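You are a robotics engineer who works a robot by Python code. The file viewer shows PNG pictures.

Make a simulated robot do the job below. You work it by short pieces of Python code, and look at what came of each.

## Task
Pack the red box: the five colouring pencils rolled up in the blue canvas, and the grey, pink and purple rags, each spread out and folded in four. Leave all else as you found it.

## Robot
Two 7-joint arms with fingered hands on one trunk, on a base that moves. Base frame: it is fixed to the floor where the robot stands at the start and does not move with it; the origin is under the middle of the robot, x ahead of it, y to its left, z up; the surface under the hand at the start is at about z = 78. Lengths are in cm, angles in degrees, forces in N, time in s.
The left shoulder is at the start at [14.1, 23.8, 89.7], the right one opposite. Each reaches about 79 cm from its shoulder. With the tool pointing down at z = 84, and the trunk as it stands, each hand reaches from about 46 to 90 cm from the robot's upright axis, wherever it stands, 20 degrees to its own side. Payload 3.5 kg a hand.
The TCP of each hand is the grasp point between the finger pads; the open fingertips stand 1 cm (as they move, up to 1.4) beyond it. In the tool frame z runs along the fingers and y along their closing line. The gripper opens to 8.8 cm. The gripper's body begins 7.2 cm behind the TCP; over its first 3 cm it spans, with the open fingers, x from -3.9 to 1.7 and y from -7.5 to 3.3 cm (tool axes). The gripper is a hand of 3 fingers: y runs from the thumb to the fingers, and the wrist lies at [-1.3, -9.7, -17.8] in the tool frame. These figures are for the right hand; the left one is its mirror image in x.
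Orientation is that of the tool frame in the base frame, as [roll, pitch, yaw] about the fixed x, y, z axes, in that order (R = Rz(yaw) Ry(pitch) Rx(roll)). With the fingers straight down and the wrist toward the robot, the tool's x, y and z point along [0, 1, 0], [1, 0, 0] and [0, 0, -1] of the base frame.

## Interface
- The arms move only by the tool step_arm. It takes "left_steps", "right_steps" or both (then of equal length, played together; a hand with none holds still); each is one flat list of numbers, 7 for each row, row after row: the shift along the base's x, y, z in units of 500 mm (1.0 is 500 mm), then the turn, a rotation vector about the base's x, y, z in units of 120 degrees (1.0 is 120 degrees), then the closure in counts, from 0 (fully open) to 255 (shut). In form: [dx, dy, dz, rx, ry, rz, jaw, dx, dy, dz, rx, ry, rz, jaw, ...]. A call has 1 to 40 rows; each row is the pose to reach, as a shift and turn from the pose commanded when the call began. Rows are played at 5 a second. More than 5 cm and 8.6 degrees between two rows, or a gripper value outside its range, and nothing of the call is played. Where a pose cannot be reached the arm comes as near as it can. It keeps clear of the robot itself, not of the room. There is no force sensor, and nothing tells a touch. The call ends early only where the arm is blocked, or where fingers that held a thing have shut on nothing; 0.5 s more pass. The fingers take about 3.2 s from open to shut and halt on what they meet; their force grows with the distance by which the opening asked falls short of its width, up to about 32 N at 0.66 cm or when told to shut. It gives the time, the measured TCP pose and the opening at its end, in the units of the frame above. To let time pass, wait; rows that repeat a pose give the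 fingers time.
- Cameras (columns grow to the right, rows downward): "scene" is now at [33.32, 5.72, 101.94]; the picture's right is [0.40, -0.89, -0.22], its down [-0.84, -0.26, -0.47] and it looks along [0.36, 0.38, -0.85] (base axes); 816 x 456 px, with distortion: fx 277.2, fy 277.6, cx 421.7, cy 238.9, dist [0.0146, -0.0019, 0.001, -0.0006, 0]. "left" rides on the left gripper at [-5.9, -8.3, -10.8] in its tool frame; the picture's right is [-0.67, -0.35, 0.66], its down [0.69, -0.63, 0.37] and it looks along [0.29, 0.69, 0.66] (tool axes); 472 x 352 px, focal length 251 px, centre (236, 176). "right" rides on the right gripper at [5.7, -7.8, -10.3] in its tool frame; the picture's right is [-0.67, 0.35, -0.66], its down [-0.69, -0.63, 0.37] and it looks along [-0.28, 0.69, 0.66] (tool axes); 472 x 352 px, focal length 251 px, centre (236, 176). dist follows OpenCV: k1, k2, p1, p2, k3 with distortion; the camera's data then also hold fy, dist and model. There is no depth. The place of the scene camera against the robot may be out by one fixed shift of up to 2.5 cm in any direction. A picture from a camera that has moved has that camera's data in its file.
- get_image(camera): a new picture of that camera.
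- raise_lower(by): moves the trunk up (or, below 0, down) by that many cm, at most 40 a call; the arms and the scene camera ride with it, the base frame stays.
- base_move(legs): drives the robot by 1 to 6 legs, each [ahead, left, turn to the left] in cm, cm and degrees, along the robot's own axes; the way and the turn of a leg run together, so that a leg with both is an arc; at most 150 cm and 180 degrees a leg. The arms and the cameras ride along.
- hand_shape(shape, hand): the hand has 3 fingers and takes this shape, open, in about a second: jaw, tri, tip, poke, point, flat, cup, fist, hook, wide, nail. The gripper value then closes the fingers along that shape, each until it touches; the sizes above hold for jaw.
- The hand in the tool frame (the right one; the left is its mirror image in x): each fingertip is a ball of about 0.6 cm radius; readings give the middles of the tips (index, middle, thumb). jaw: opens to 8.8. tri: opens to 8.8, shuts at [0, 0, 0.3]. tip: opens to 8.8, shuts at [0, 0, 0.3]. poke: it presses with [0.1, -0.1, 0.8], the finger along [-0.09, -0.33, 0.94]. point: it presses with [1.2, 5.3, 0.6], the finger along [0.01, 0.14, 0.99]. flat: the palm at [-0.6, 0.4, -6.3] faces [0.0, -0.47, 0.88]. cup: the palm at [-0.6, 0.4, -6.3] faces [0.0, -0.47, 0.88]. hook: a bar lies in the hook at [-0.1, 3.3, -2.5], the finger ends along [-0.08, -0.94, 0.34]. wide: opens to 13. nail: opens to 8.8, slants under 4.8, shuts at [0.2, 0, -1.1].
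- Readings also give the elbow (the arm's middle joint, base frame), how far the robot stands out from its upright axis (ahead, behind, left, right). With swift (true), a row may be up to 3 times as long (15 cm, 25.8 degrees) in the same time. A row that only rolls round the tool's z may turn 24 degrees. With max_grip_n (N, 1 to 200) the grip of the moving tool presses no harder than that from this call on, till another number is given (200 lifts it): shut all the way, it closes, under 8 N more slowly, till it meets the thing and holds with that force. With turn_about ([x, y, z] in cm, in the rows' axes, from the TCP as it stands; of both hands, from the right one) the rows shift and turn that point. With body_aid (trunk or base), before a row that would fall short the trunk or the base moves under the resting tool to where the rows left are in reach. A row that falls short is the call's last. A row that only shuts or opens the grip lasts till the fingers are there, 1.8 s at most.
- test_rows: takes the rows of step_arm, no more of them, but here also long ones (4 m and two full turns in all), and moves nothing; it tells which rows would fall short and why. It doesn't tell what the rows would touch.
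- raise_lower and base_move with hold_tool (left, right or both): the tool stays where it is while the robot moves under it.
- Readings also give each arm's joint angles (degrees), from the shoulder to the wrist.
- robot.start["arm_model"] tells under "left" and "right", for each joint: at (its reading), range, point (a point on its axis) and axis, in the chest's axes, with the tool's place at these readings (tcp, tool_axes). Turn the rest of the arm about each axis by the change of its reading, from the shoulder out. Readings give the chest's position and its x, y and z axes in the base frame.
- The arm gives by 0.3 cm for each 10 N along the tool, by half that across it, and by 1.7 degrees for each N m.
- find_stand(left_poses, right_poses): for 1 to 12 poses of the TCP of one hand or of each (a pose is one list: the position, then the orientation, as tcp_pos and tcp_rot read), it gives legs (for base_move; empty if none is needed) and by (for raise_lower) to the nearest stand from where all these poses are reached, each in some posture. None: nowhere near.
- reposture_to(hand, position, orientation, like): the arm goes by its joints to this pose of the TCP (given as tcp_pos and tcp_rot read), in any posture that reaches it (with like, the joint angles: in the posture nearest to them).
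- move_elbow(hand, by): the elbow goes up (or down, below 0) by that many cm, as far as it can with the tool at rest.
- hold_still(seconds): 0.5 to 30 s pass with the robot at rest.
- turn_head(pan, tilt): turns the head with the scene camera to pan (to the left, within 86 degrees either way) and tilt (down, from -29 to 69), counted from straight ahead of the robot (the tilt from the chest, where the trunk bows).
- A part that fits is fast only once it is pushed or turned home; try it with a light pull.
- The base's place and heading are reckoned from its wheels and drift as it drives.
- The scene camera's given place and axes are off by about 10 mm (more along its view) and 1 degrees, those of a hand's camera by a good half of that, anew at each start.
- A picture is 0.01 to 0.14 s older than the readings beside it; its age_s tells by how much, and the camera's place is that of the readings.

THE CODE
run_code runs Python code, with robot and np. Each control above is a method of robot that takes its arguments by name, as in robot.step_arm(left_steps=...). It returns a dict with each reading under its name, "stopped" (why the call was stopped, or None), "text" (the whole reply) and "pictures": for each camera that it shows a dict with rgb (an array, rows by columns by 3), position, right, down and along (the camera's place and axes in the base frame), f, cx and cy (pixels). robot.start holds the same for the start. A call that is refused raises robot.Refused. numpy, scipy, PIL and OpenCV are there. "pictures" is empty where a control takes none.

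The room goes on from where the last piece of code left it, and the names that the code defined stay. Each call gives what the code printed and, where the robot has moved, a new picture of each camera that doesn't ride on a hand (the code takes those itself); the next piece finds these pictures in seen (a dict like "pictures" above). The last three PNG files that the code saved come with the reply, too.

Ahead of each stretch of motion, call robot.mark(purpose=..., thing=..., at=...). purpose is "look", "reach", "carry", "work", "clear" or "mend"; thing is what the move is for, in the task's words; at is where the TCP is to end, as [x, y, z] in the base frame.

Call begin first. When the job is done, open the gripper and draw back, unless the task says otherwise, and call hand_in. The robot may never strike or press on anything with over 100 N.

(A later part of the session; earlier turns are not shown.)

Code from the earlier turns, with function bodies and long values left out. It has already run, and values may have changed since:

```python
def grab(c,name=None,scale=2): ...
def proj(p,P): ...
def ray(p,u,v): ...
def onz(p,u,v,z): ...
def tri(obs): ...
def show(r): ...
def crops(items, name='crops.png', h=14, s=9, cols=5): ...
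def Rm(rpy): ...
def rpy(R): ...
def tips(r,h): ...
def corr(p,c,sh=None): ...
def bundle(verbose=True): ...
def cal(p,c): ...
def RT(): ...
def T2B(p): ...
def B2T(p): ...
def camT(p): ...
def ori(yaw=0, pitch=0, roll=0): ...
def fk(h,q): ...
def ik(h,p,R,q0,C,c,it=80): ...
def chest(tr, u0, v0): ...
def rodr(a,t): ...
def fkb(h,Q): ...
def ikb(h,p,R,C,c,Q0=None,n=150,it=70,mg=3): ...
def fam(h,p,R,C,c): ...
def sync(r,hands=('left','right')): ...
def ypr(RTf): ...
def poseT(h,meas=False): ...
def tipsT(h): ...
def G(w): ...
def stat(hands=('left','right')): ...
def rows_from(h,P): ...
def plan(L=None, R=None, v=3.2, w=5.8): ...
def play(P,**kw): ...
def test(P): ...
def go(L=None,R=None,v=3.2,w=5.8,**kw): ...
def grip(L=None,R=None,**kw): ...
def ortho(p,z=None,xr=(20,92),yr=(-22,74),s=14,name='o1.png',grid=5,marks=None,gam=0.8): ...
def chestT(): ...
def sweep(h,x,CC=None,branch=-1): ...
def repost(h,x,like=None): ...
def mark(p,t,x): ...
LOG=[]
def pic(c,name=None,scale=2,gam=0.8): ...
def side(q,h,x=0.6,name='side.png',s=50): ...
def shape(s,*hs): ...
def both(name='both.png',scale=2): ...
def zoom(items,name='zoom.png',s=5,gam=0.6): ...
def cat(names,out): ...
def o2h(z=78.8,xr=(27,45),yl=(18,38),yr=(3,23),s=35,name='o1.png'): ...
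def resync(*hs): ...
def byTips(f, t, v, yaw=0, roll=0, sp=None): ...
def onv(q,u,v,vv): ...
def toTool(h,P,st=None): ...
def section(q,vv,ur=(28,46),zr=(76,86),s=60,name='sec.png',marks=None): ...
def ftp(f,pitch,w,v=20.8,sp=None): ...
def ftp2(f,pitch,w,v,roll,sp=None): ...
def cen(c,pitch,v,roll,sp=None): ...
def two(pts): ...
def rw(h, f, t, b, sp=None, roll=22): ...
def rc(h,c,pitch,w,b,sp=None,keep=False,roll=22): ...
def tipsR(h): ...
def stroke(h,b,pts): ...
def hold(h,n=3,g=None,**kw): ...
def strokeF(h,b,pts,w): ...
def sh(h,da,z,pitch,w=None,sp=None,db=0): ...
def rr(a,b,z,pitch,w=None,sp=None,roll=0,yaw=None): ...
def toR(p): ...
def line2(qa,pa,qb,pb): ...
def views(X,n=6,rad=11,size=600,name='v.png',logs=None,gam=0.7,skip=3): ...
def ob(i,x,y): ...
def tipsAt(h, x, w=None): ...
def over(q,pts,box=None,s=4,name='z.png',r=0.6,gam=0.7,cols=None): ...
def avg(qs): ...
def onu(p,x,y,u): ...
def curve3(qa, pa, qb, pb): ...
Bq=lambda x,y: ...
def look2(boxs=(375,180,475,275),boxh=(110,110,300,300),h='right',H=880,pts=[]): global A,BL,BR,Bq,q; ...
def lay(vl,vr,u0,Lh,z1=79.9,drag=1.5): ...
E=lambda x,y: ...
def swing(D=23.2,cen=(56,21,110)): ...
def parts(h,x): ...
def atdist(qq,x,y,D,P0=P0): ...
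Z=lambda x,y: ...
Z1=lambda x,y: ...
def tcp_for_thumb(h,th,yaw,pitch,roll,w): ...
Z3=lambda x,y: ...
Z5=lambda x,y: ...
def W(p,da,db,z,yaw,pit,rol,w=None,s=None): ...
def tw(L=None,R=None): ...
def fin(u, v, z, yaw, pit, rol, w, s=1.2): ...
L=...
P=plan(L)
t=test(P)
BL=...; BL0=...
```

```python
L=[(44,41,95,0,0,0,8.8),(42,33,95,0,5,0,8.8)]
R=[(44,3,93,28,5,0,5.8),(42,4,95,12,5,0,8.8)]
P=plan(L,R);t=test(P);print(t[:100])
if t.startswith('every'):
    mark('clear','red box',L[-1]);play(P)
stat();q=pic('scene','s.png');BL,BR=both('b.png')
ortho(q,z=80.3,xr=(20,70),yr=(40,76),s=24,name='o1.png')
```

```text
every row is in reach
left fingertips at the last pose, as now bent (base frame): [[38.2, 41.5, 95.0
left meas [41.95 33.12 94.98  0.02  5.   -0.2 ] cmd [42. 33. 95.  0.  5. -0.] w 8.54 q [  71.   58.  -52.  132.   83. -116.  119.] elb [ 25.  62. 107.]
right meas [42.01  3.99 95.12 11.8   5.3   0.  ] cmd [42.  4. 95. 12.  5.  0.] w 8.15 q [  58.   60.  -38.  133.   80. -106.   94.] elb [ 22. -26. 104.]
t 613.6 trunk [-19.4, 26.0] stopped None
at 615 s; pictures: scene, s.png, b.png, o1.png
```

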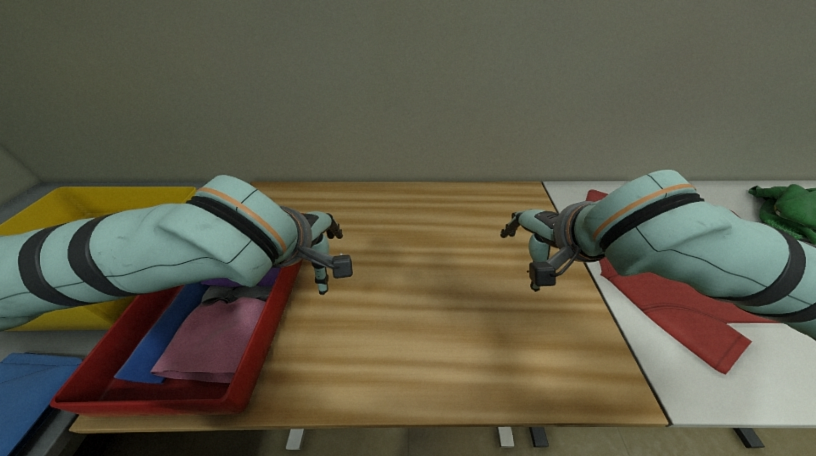

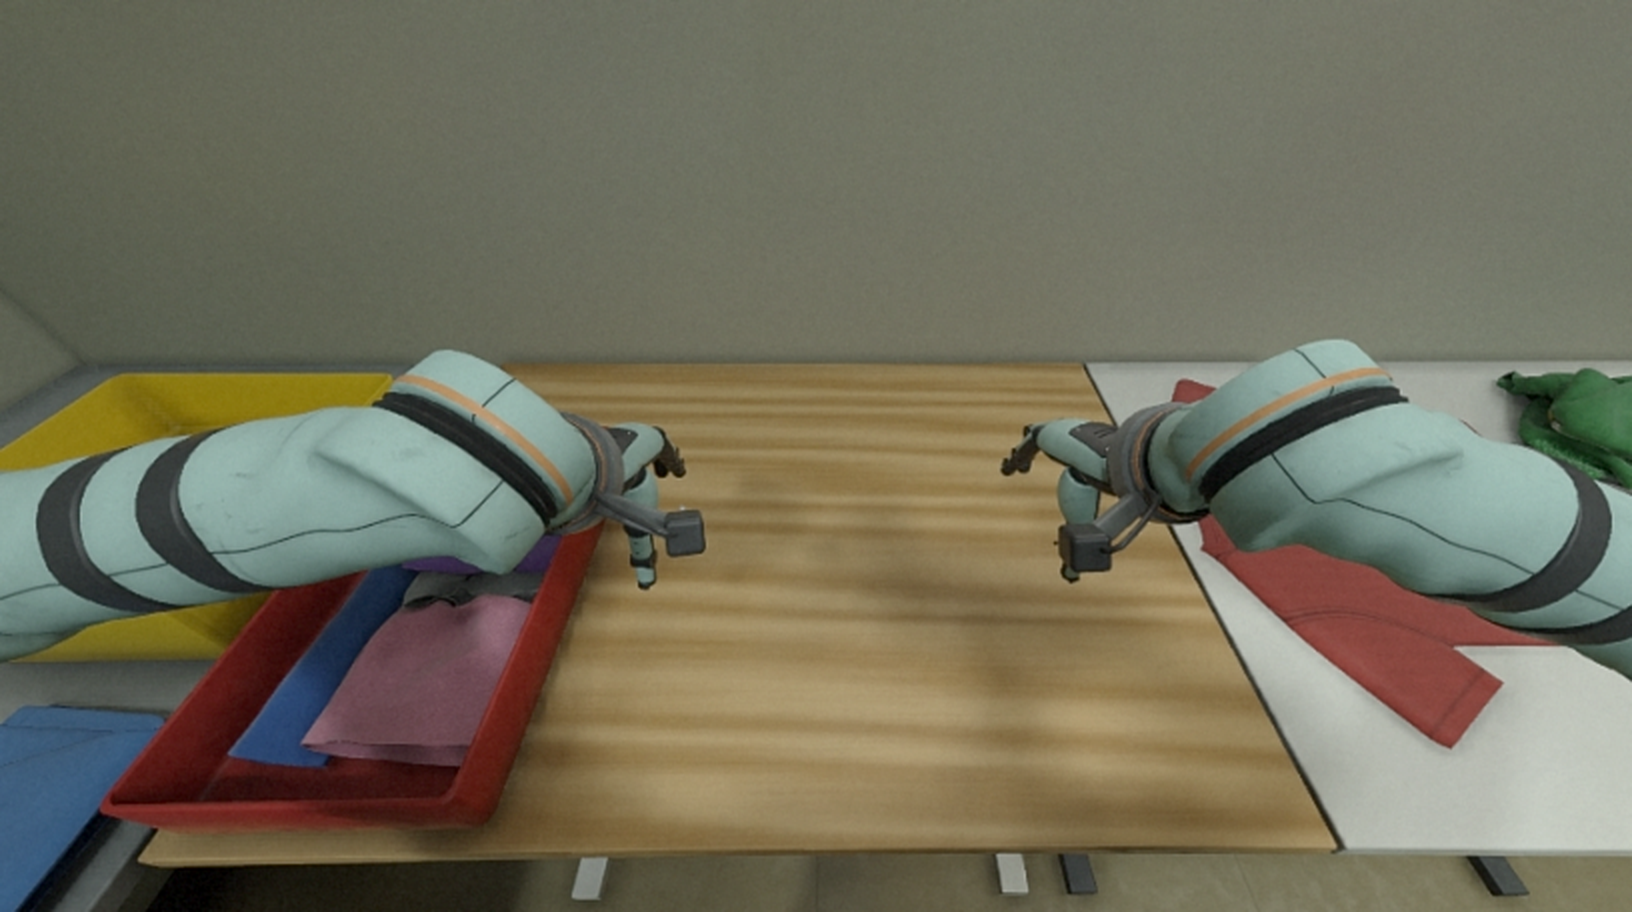

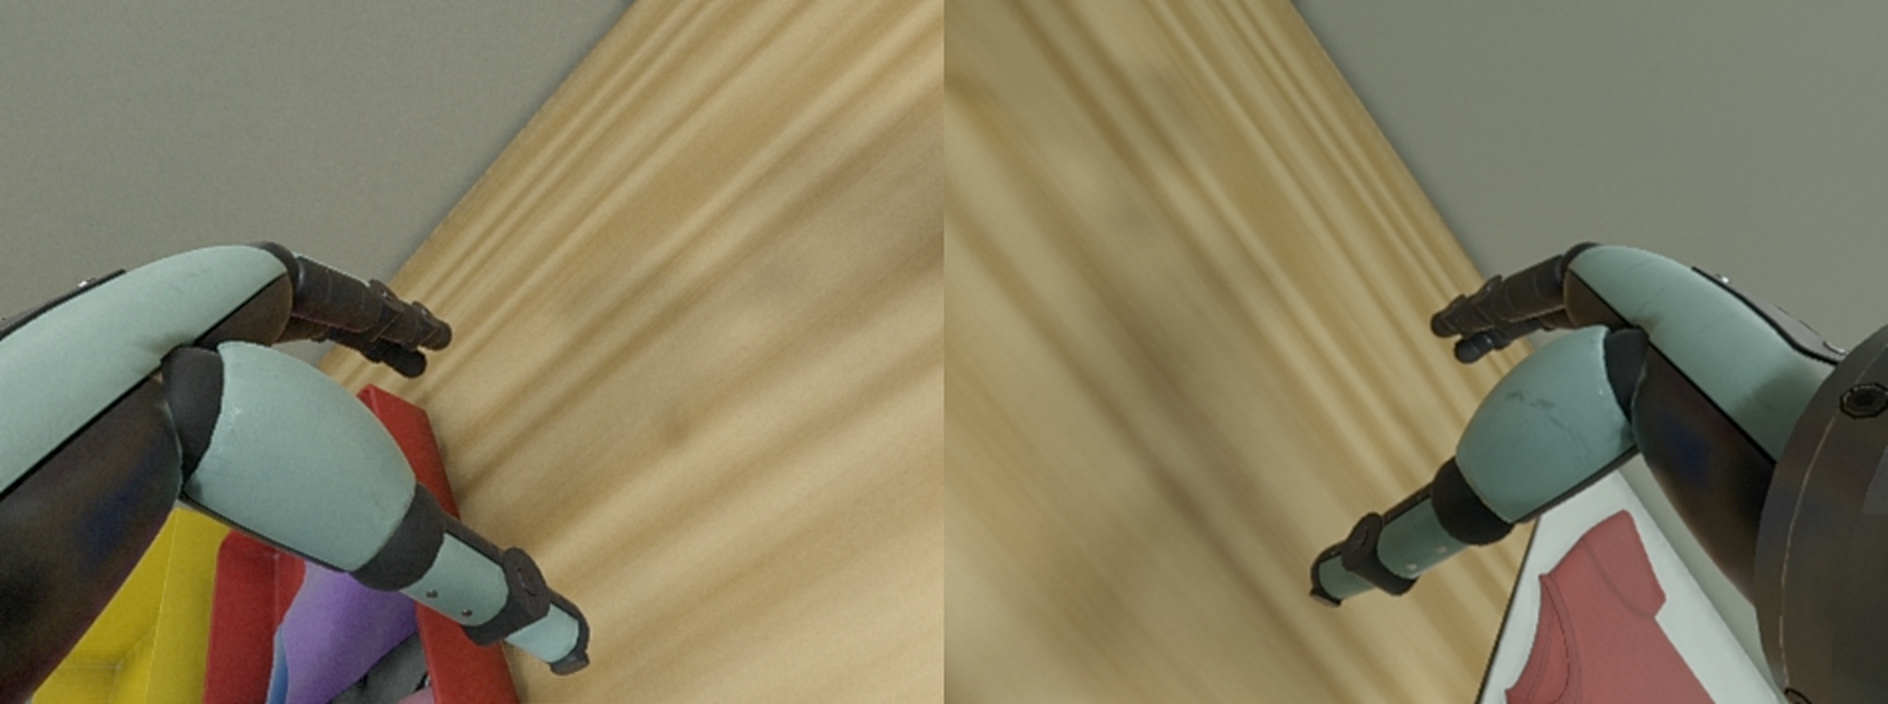

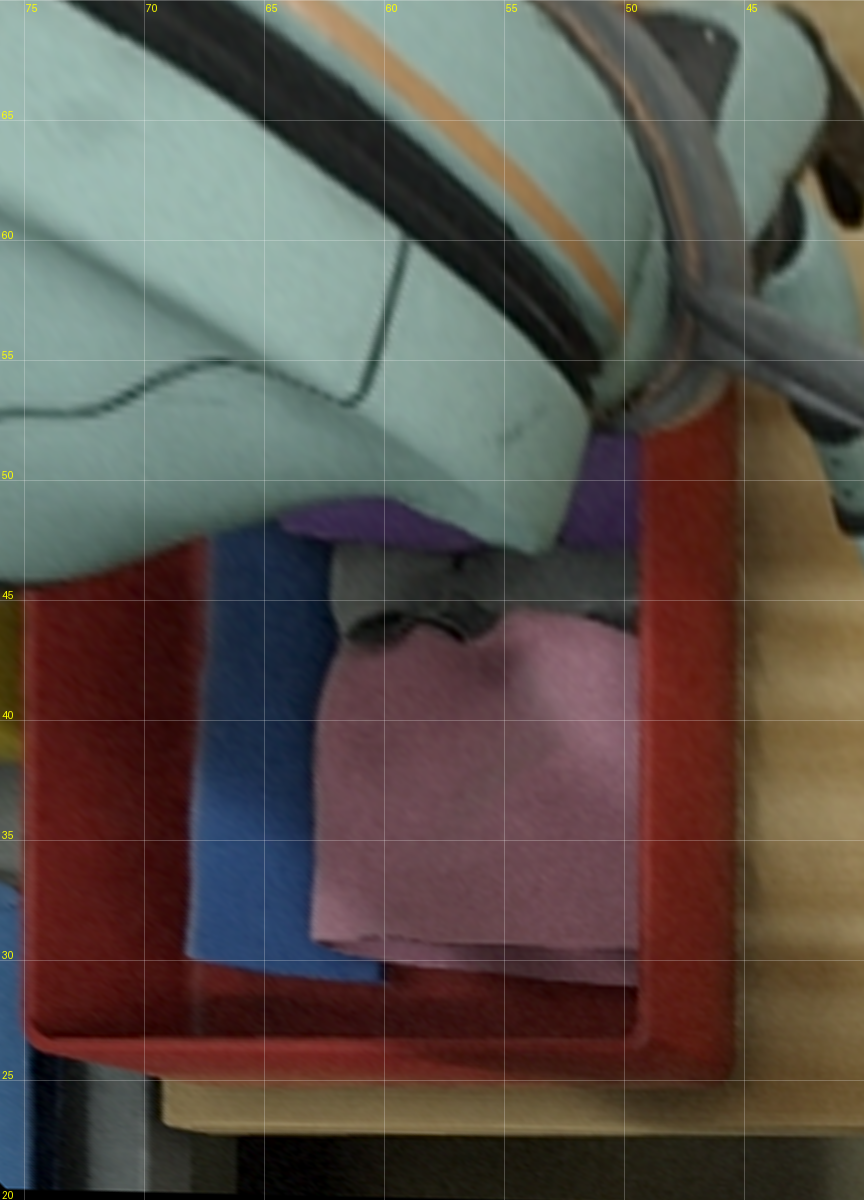

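```python
from PIL import Image
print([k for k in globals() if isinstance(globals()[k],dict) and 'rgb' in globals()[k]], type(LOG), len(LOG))
s0=robot.start['pictures']['scene']
Image.fromarray(s0['rgb']).resize((1632,912),Image.LANCZOS).save('start.png')
try:
    e=[x for x in (LOG.values() if isinstance(LOG,dict) else LOG)]
    print(type(e[0]), e[0].keys() if isinstance(e[0],dict) else [type(a) for a in e[0]])
except Exception as ex: print(ex)
```

```text
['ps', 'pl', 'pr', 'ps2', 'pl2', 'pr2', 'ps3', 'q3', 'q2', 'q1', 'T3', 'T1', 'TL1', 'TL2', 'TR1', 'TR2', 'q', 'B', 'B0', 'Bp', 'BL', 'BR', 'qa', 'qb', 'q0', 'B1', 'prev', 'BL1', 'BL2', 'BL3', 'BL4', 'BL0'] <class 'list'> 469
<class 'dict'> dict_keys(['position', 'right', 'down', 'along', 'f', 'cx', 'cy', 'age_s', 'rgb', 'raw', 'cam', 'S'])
at 615 s; pictures: start.png
```

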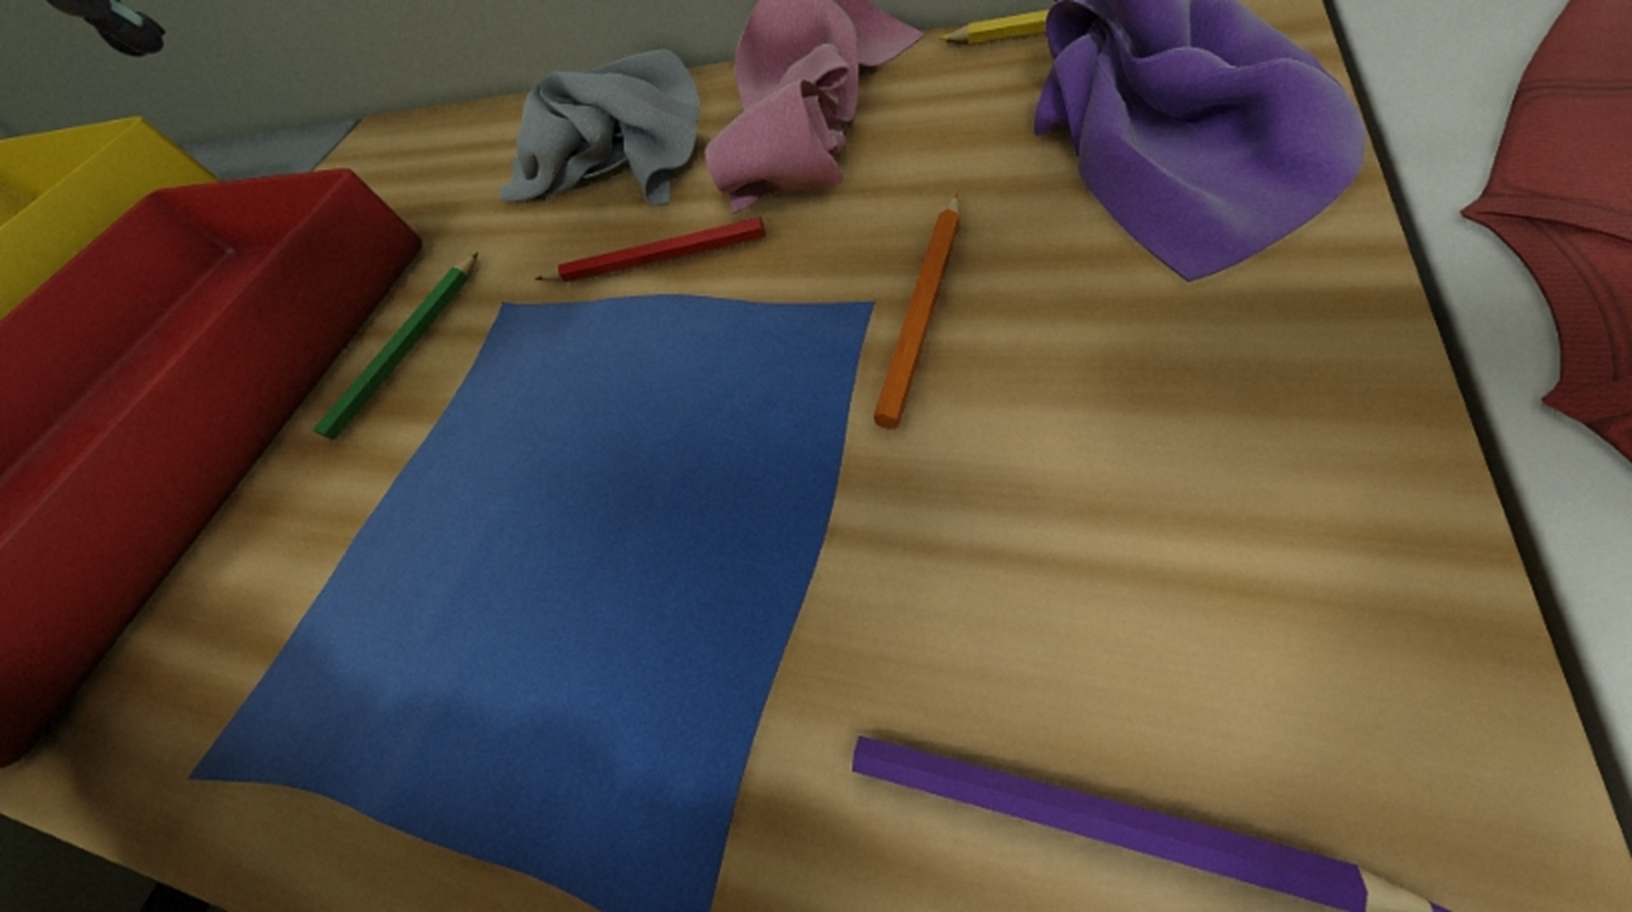

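```python
sc=[x for x in LOG if x['cam']=='scene']
print(len(sc),[(i,np.round(x['position'],0).tolist()) for i,x in enumerate(sc[:8])])
early=next(x for x in sc if x['position'][2]>120)
ortho(early,z=78.2,xr=(18,92),yr=(-50,100),s=8,name='oL.png',grid=10);ortho(sc[-2],z=78.2,xr=(18,92),yr=(-50,100),s=8,name='oR.png',grid=10)
a=Image.open('oL.png');b=Image.open('oR.png');c=Image.new('RGB',(a.width,a.height*2));c.paste(a,(0,0));c.paste(b,(0,a.height));c.save('o1.png')
```

```text
141 [(0, [7.0, 20.0, 131.0]), (1, [7.0, 20.0, 131.0]), (2, [13.0, 20.0, 119.0]), (3, [13.0, 19.0, 119.0]), (4, [13.0, 20.0, 119.0]), (5, [25.0, 20.0, 109.0]), (6, [6.0, 20.0, 126.0]), (7, [6.0, 20.0, 126.0])]
at 615 s; pictures: oL.png, oR.png, o1.png
```

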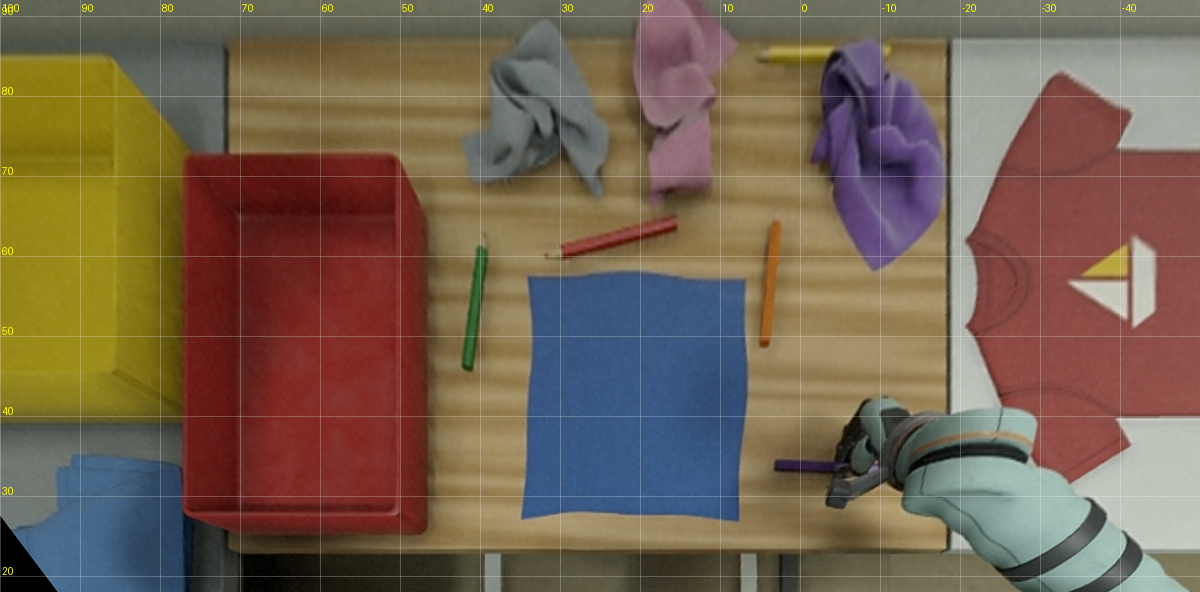

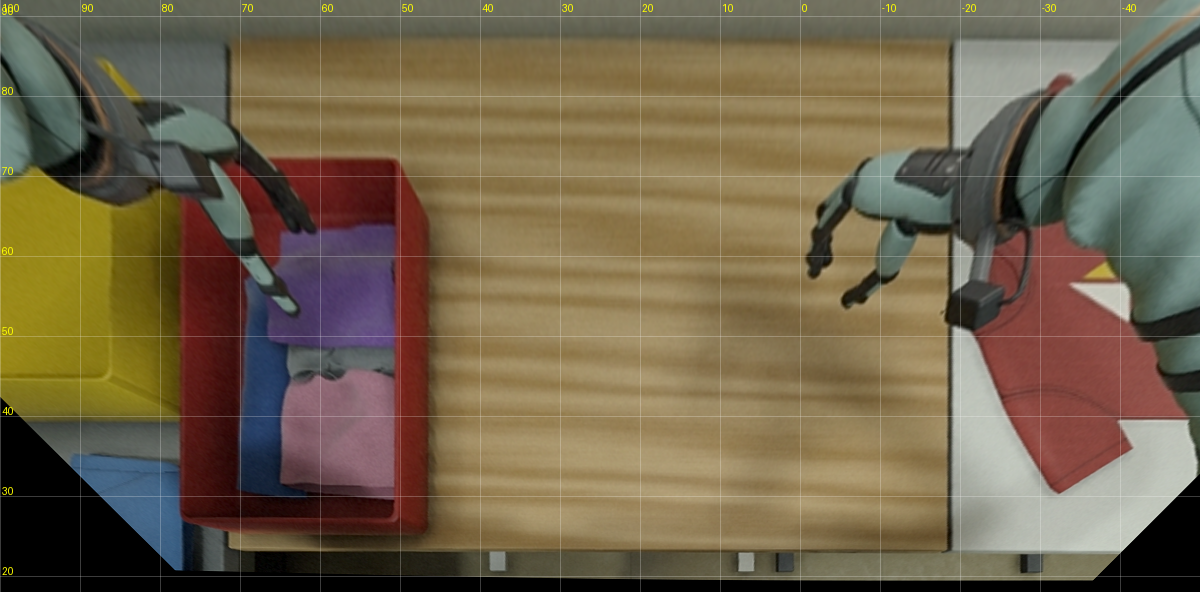

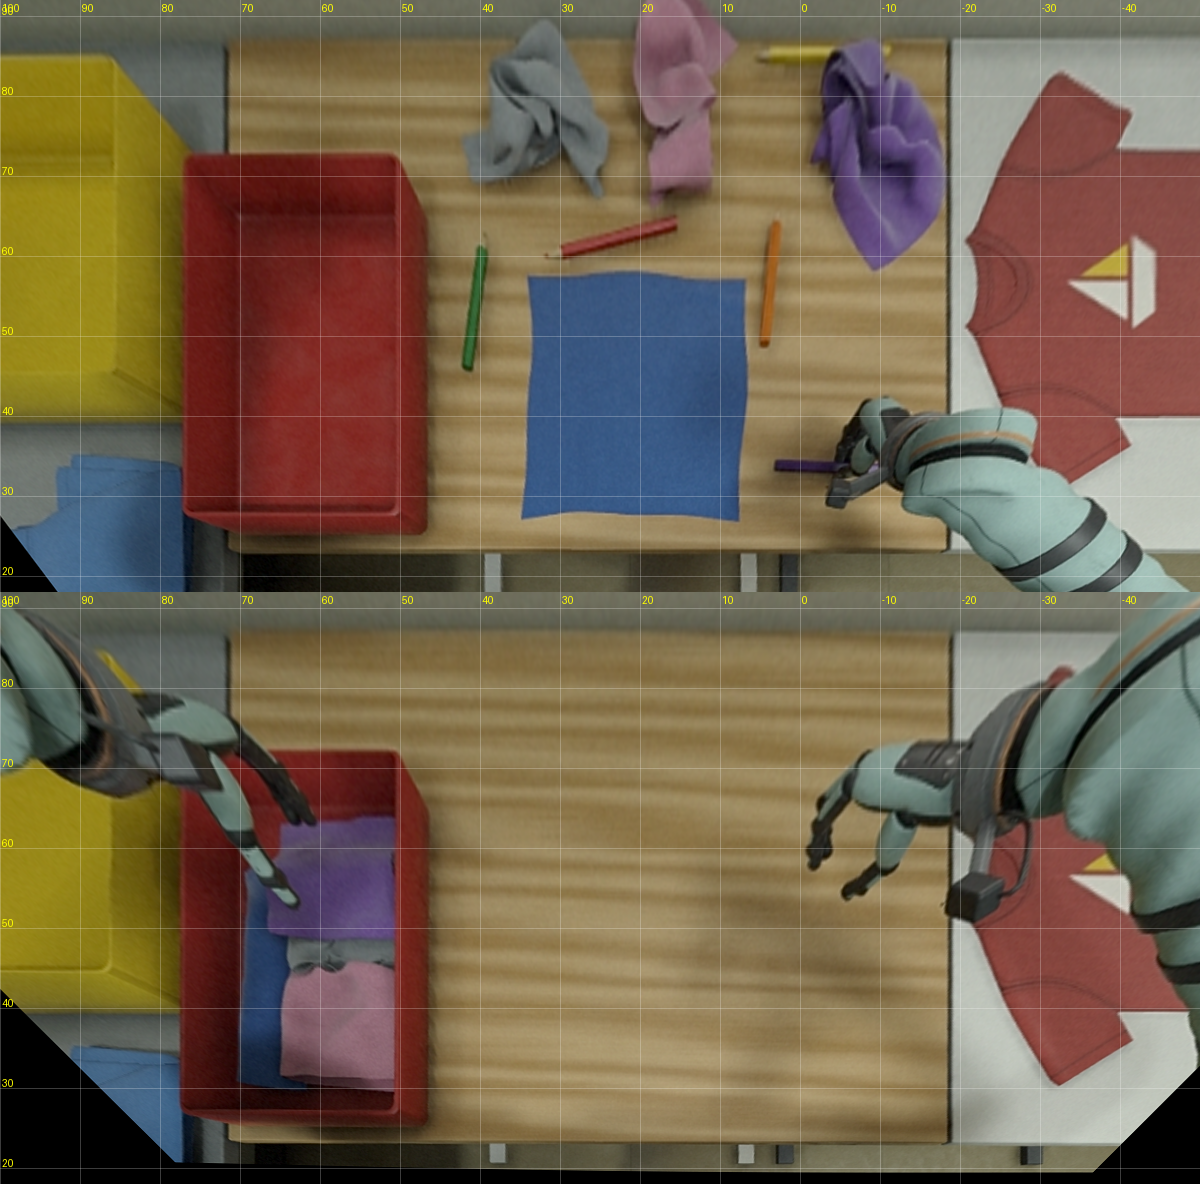

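Request:
hand_in()

```text
Handed in.
```

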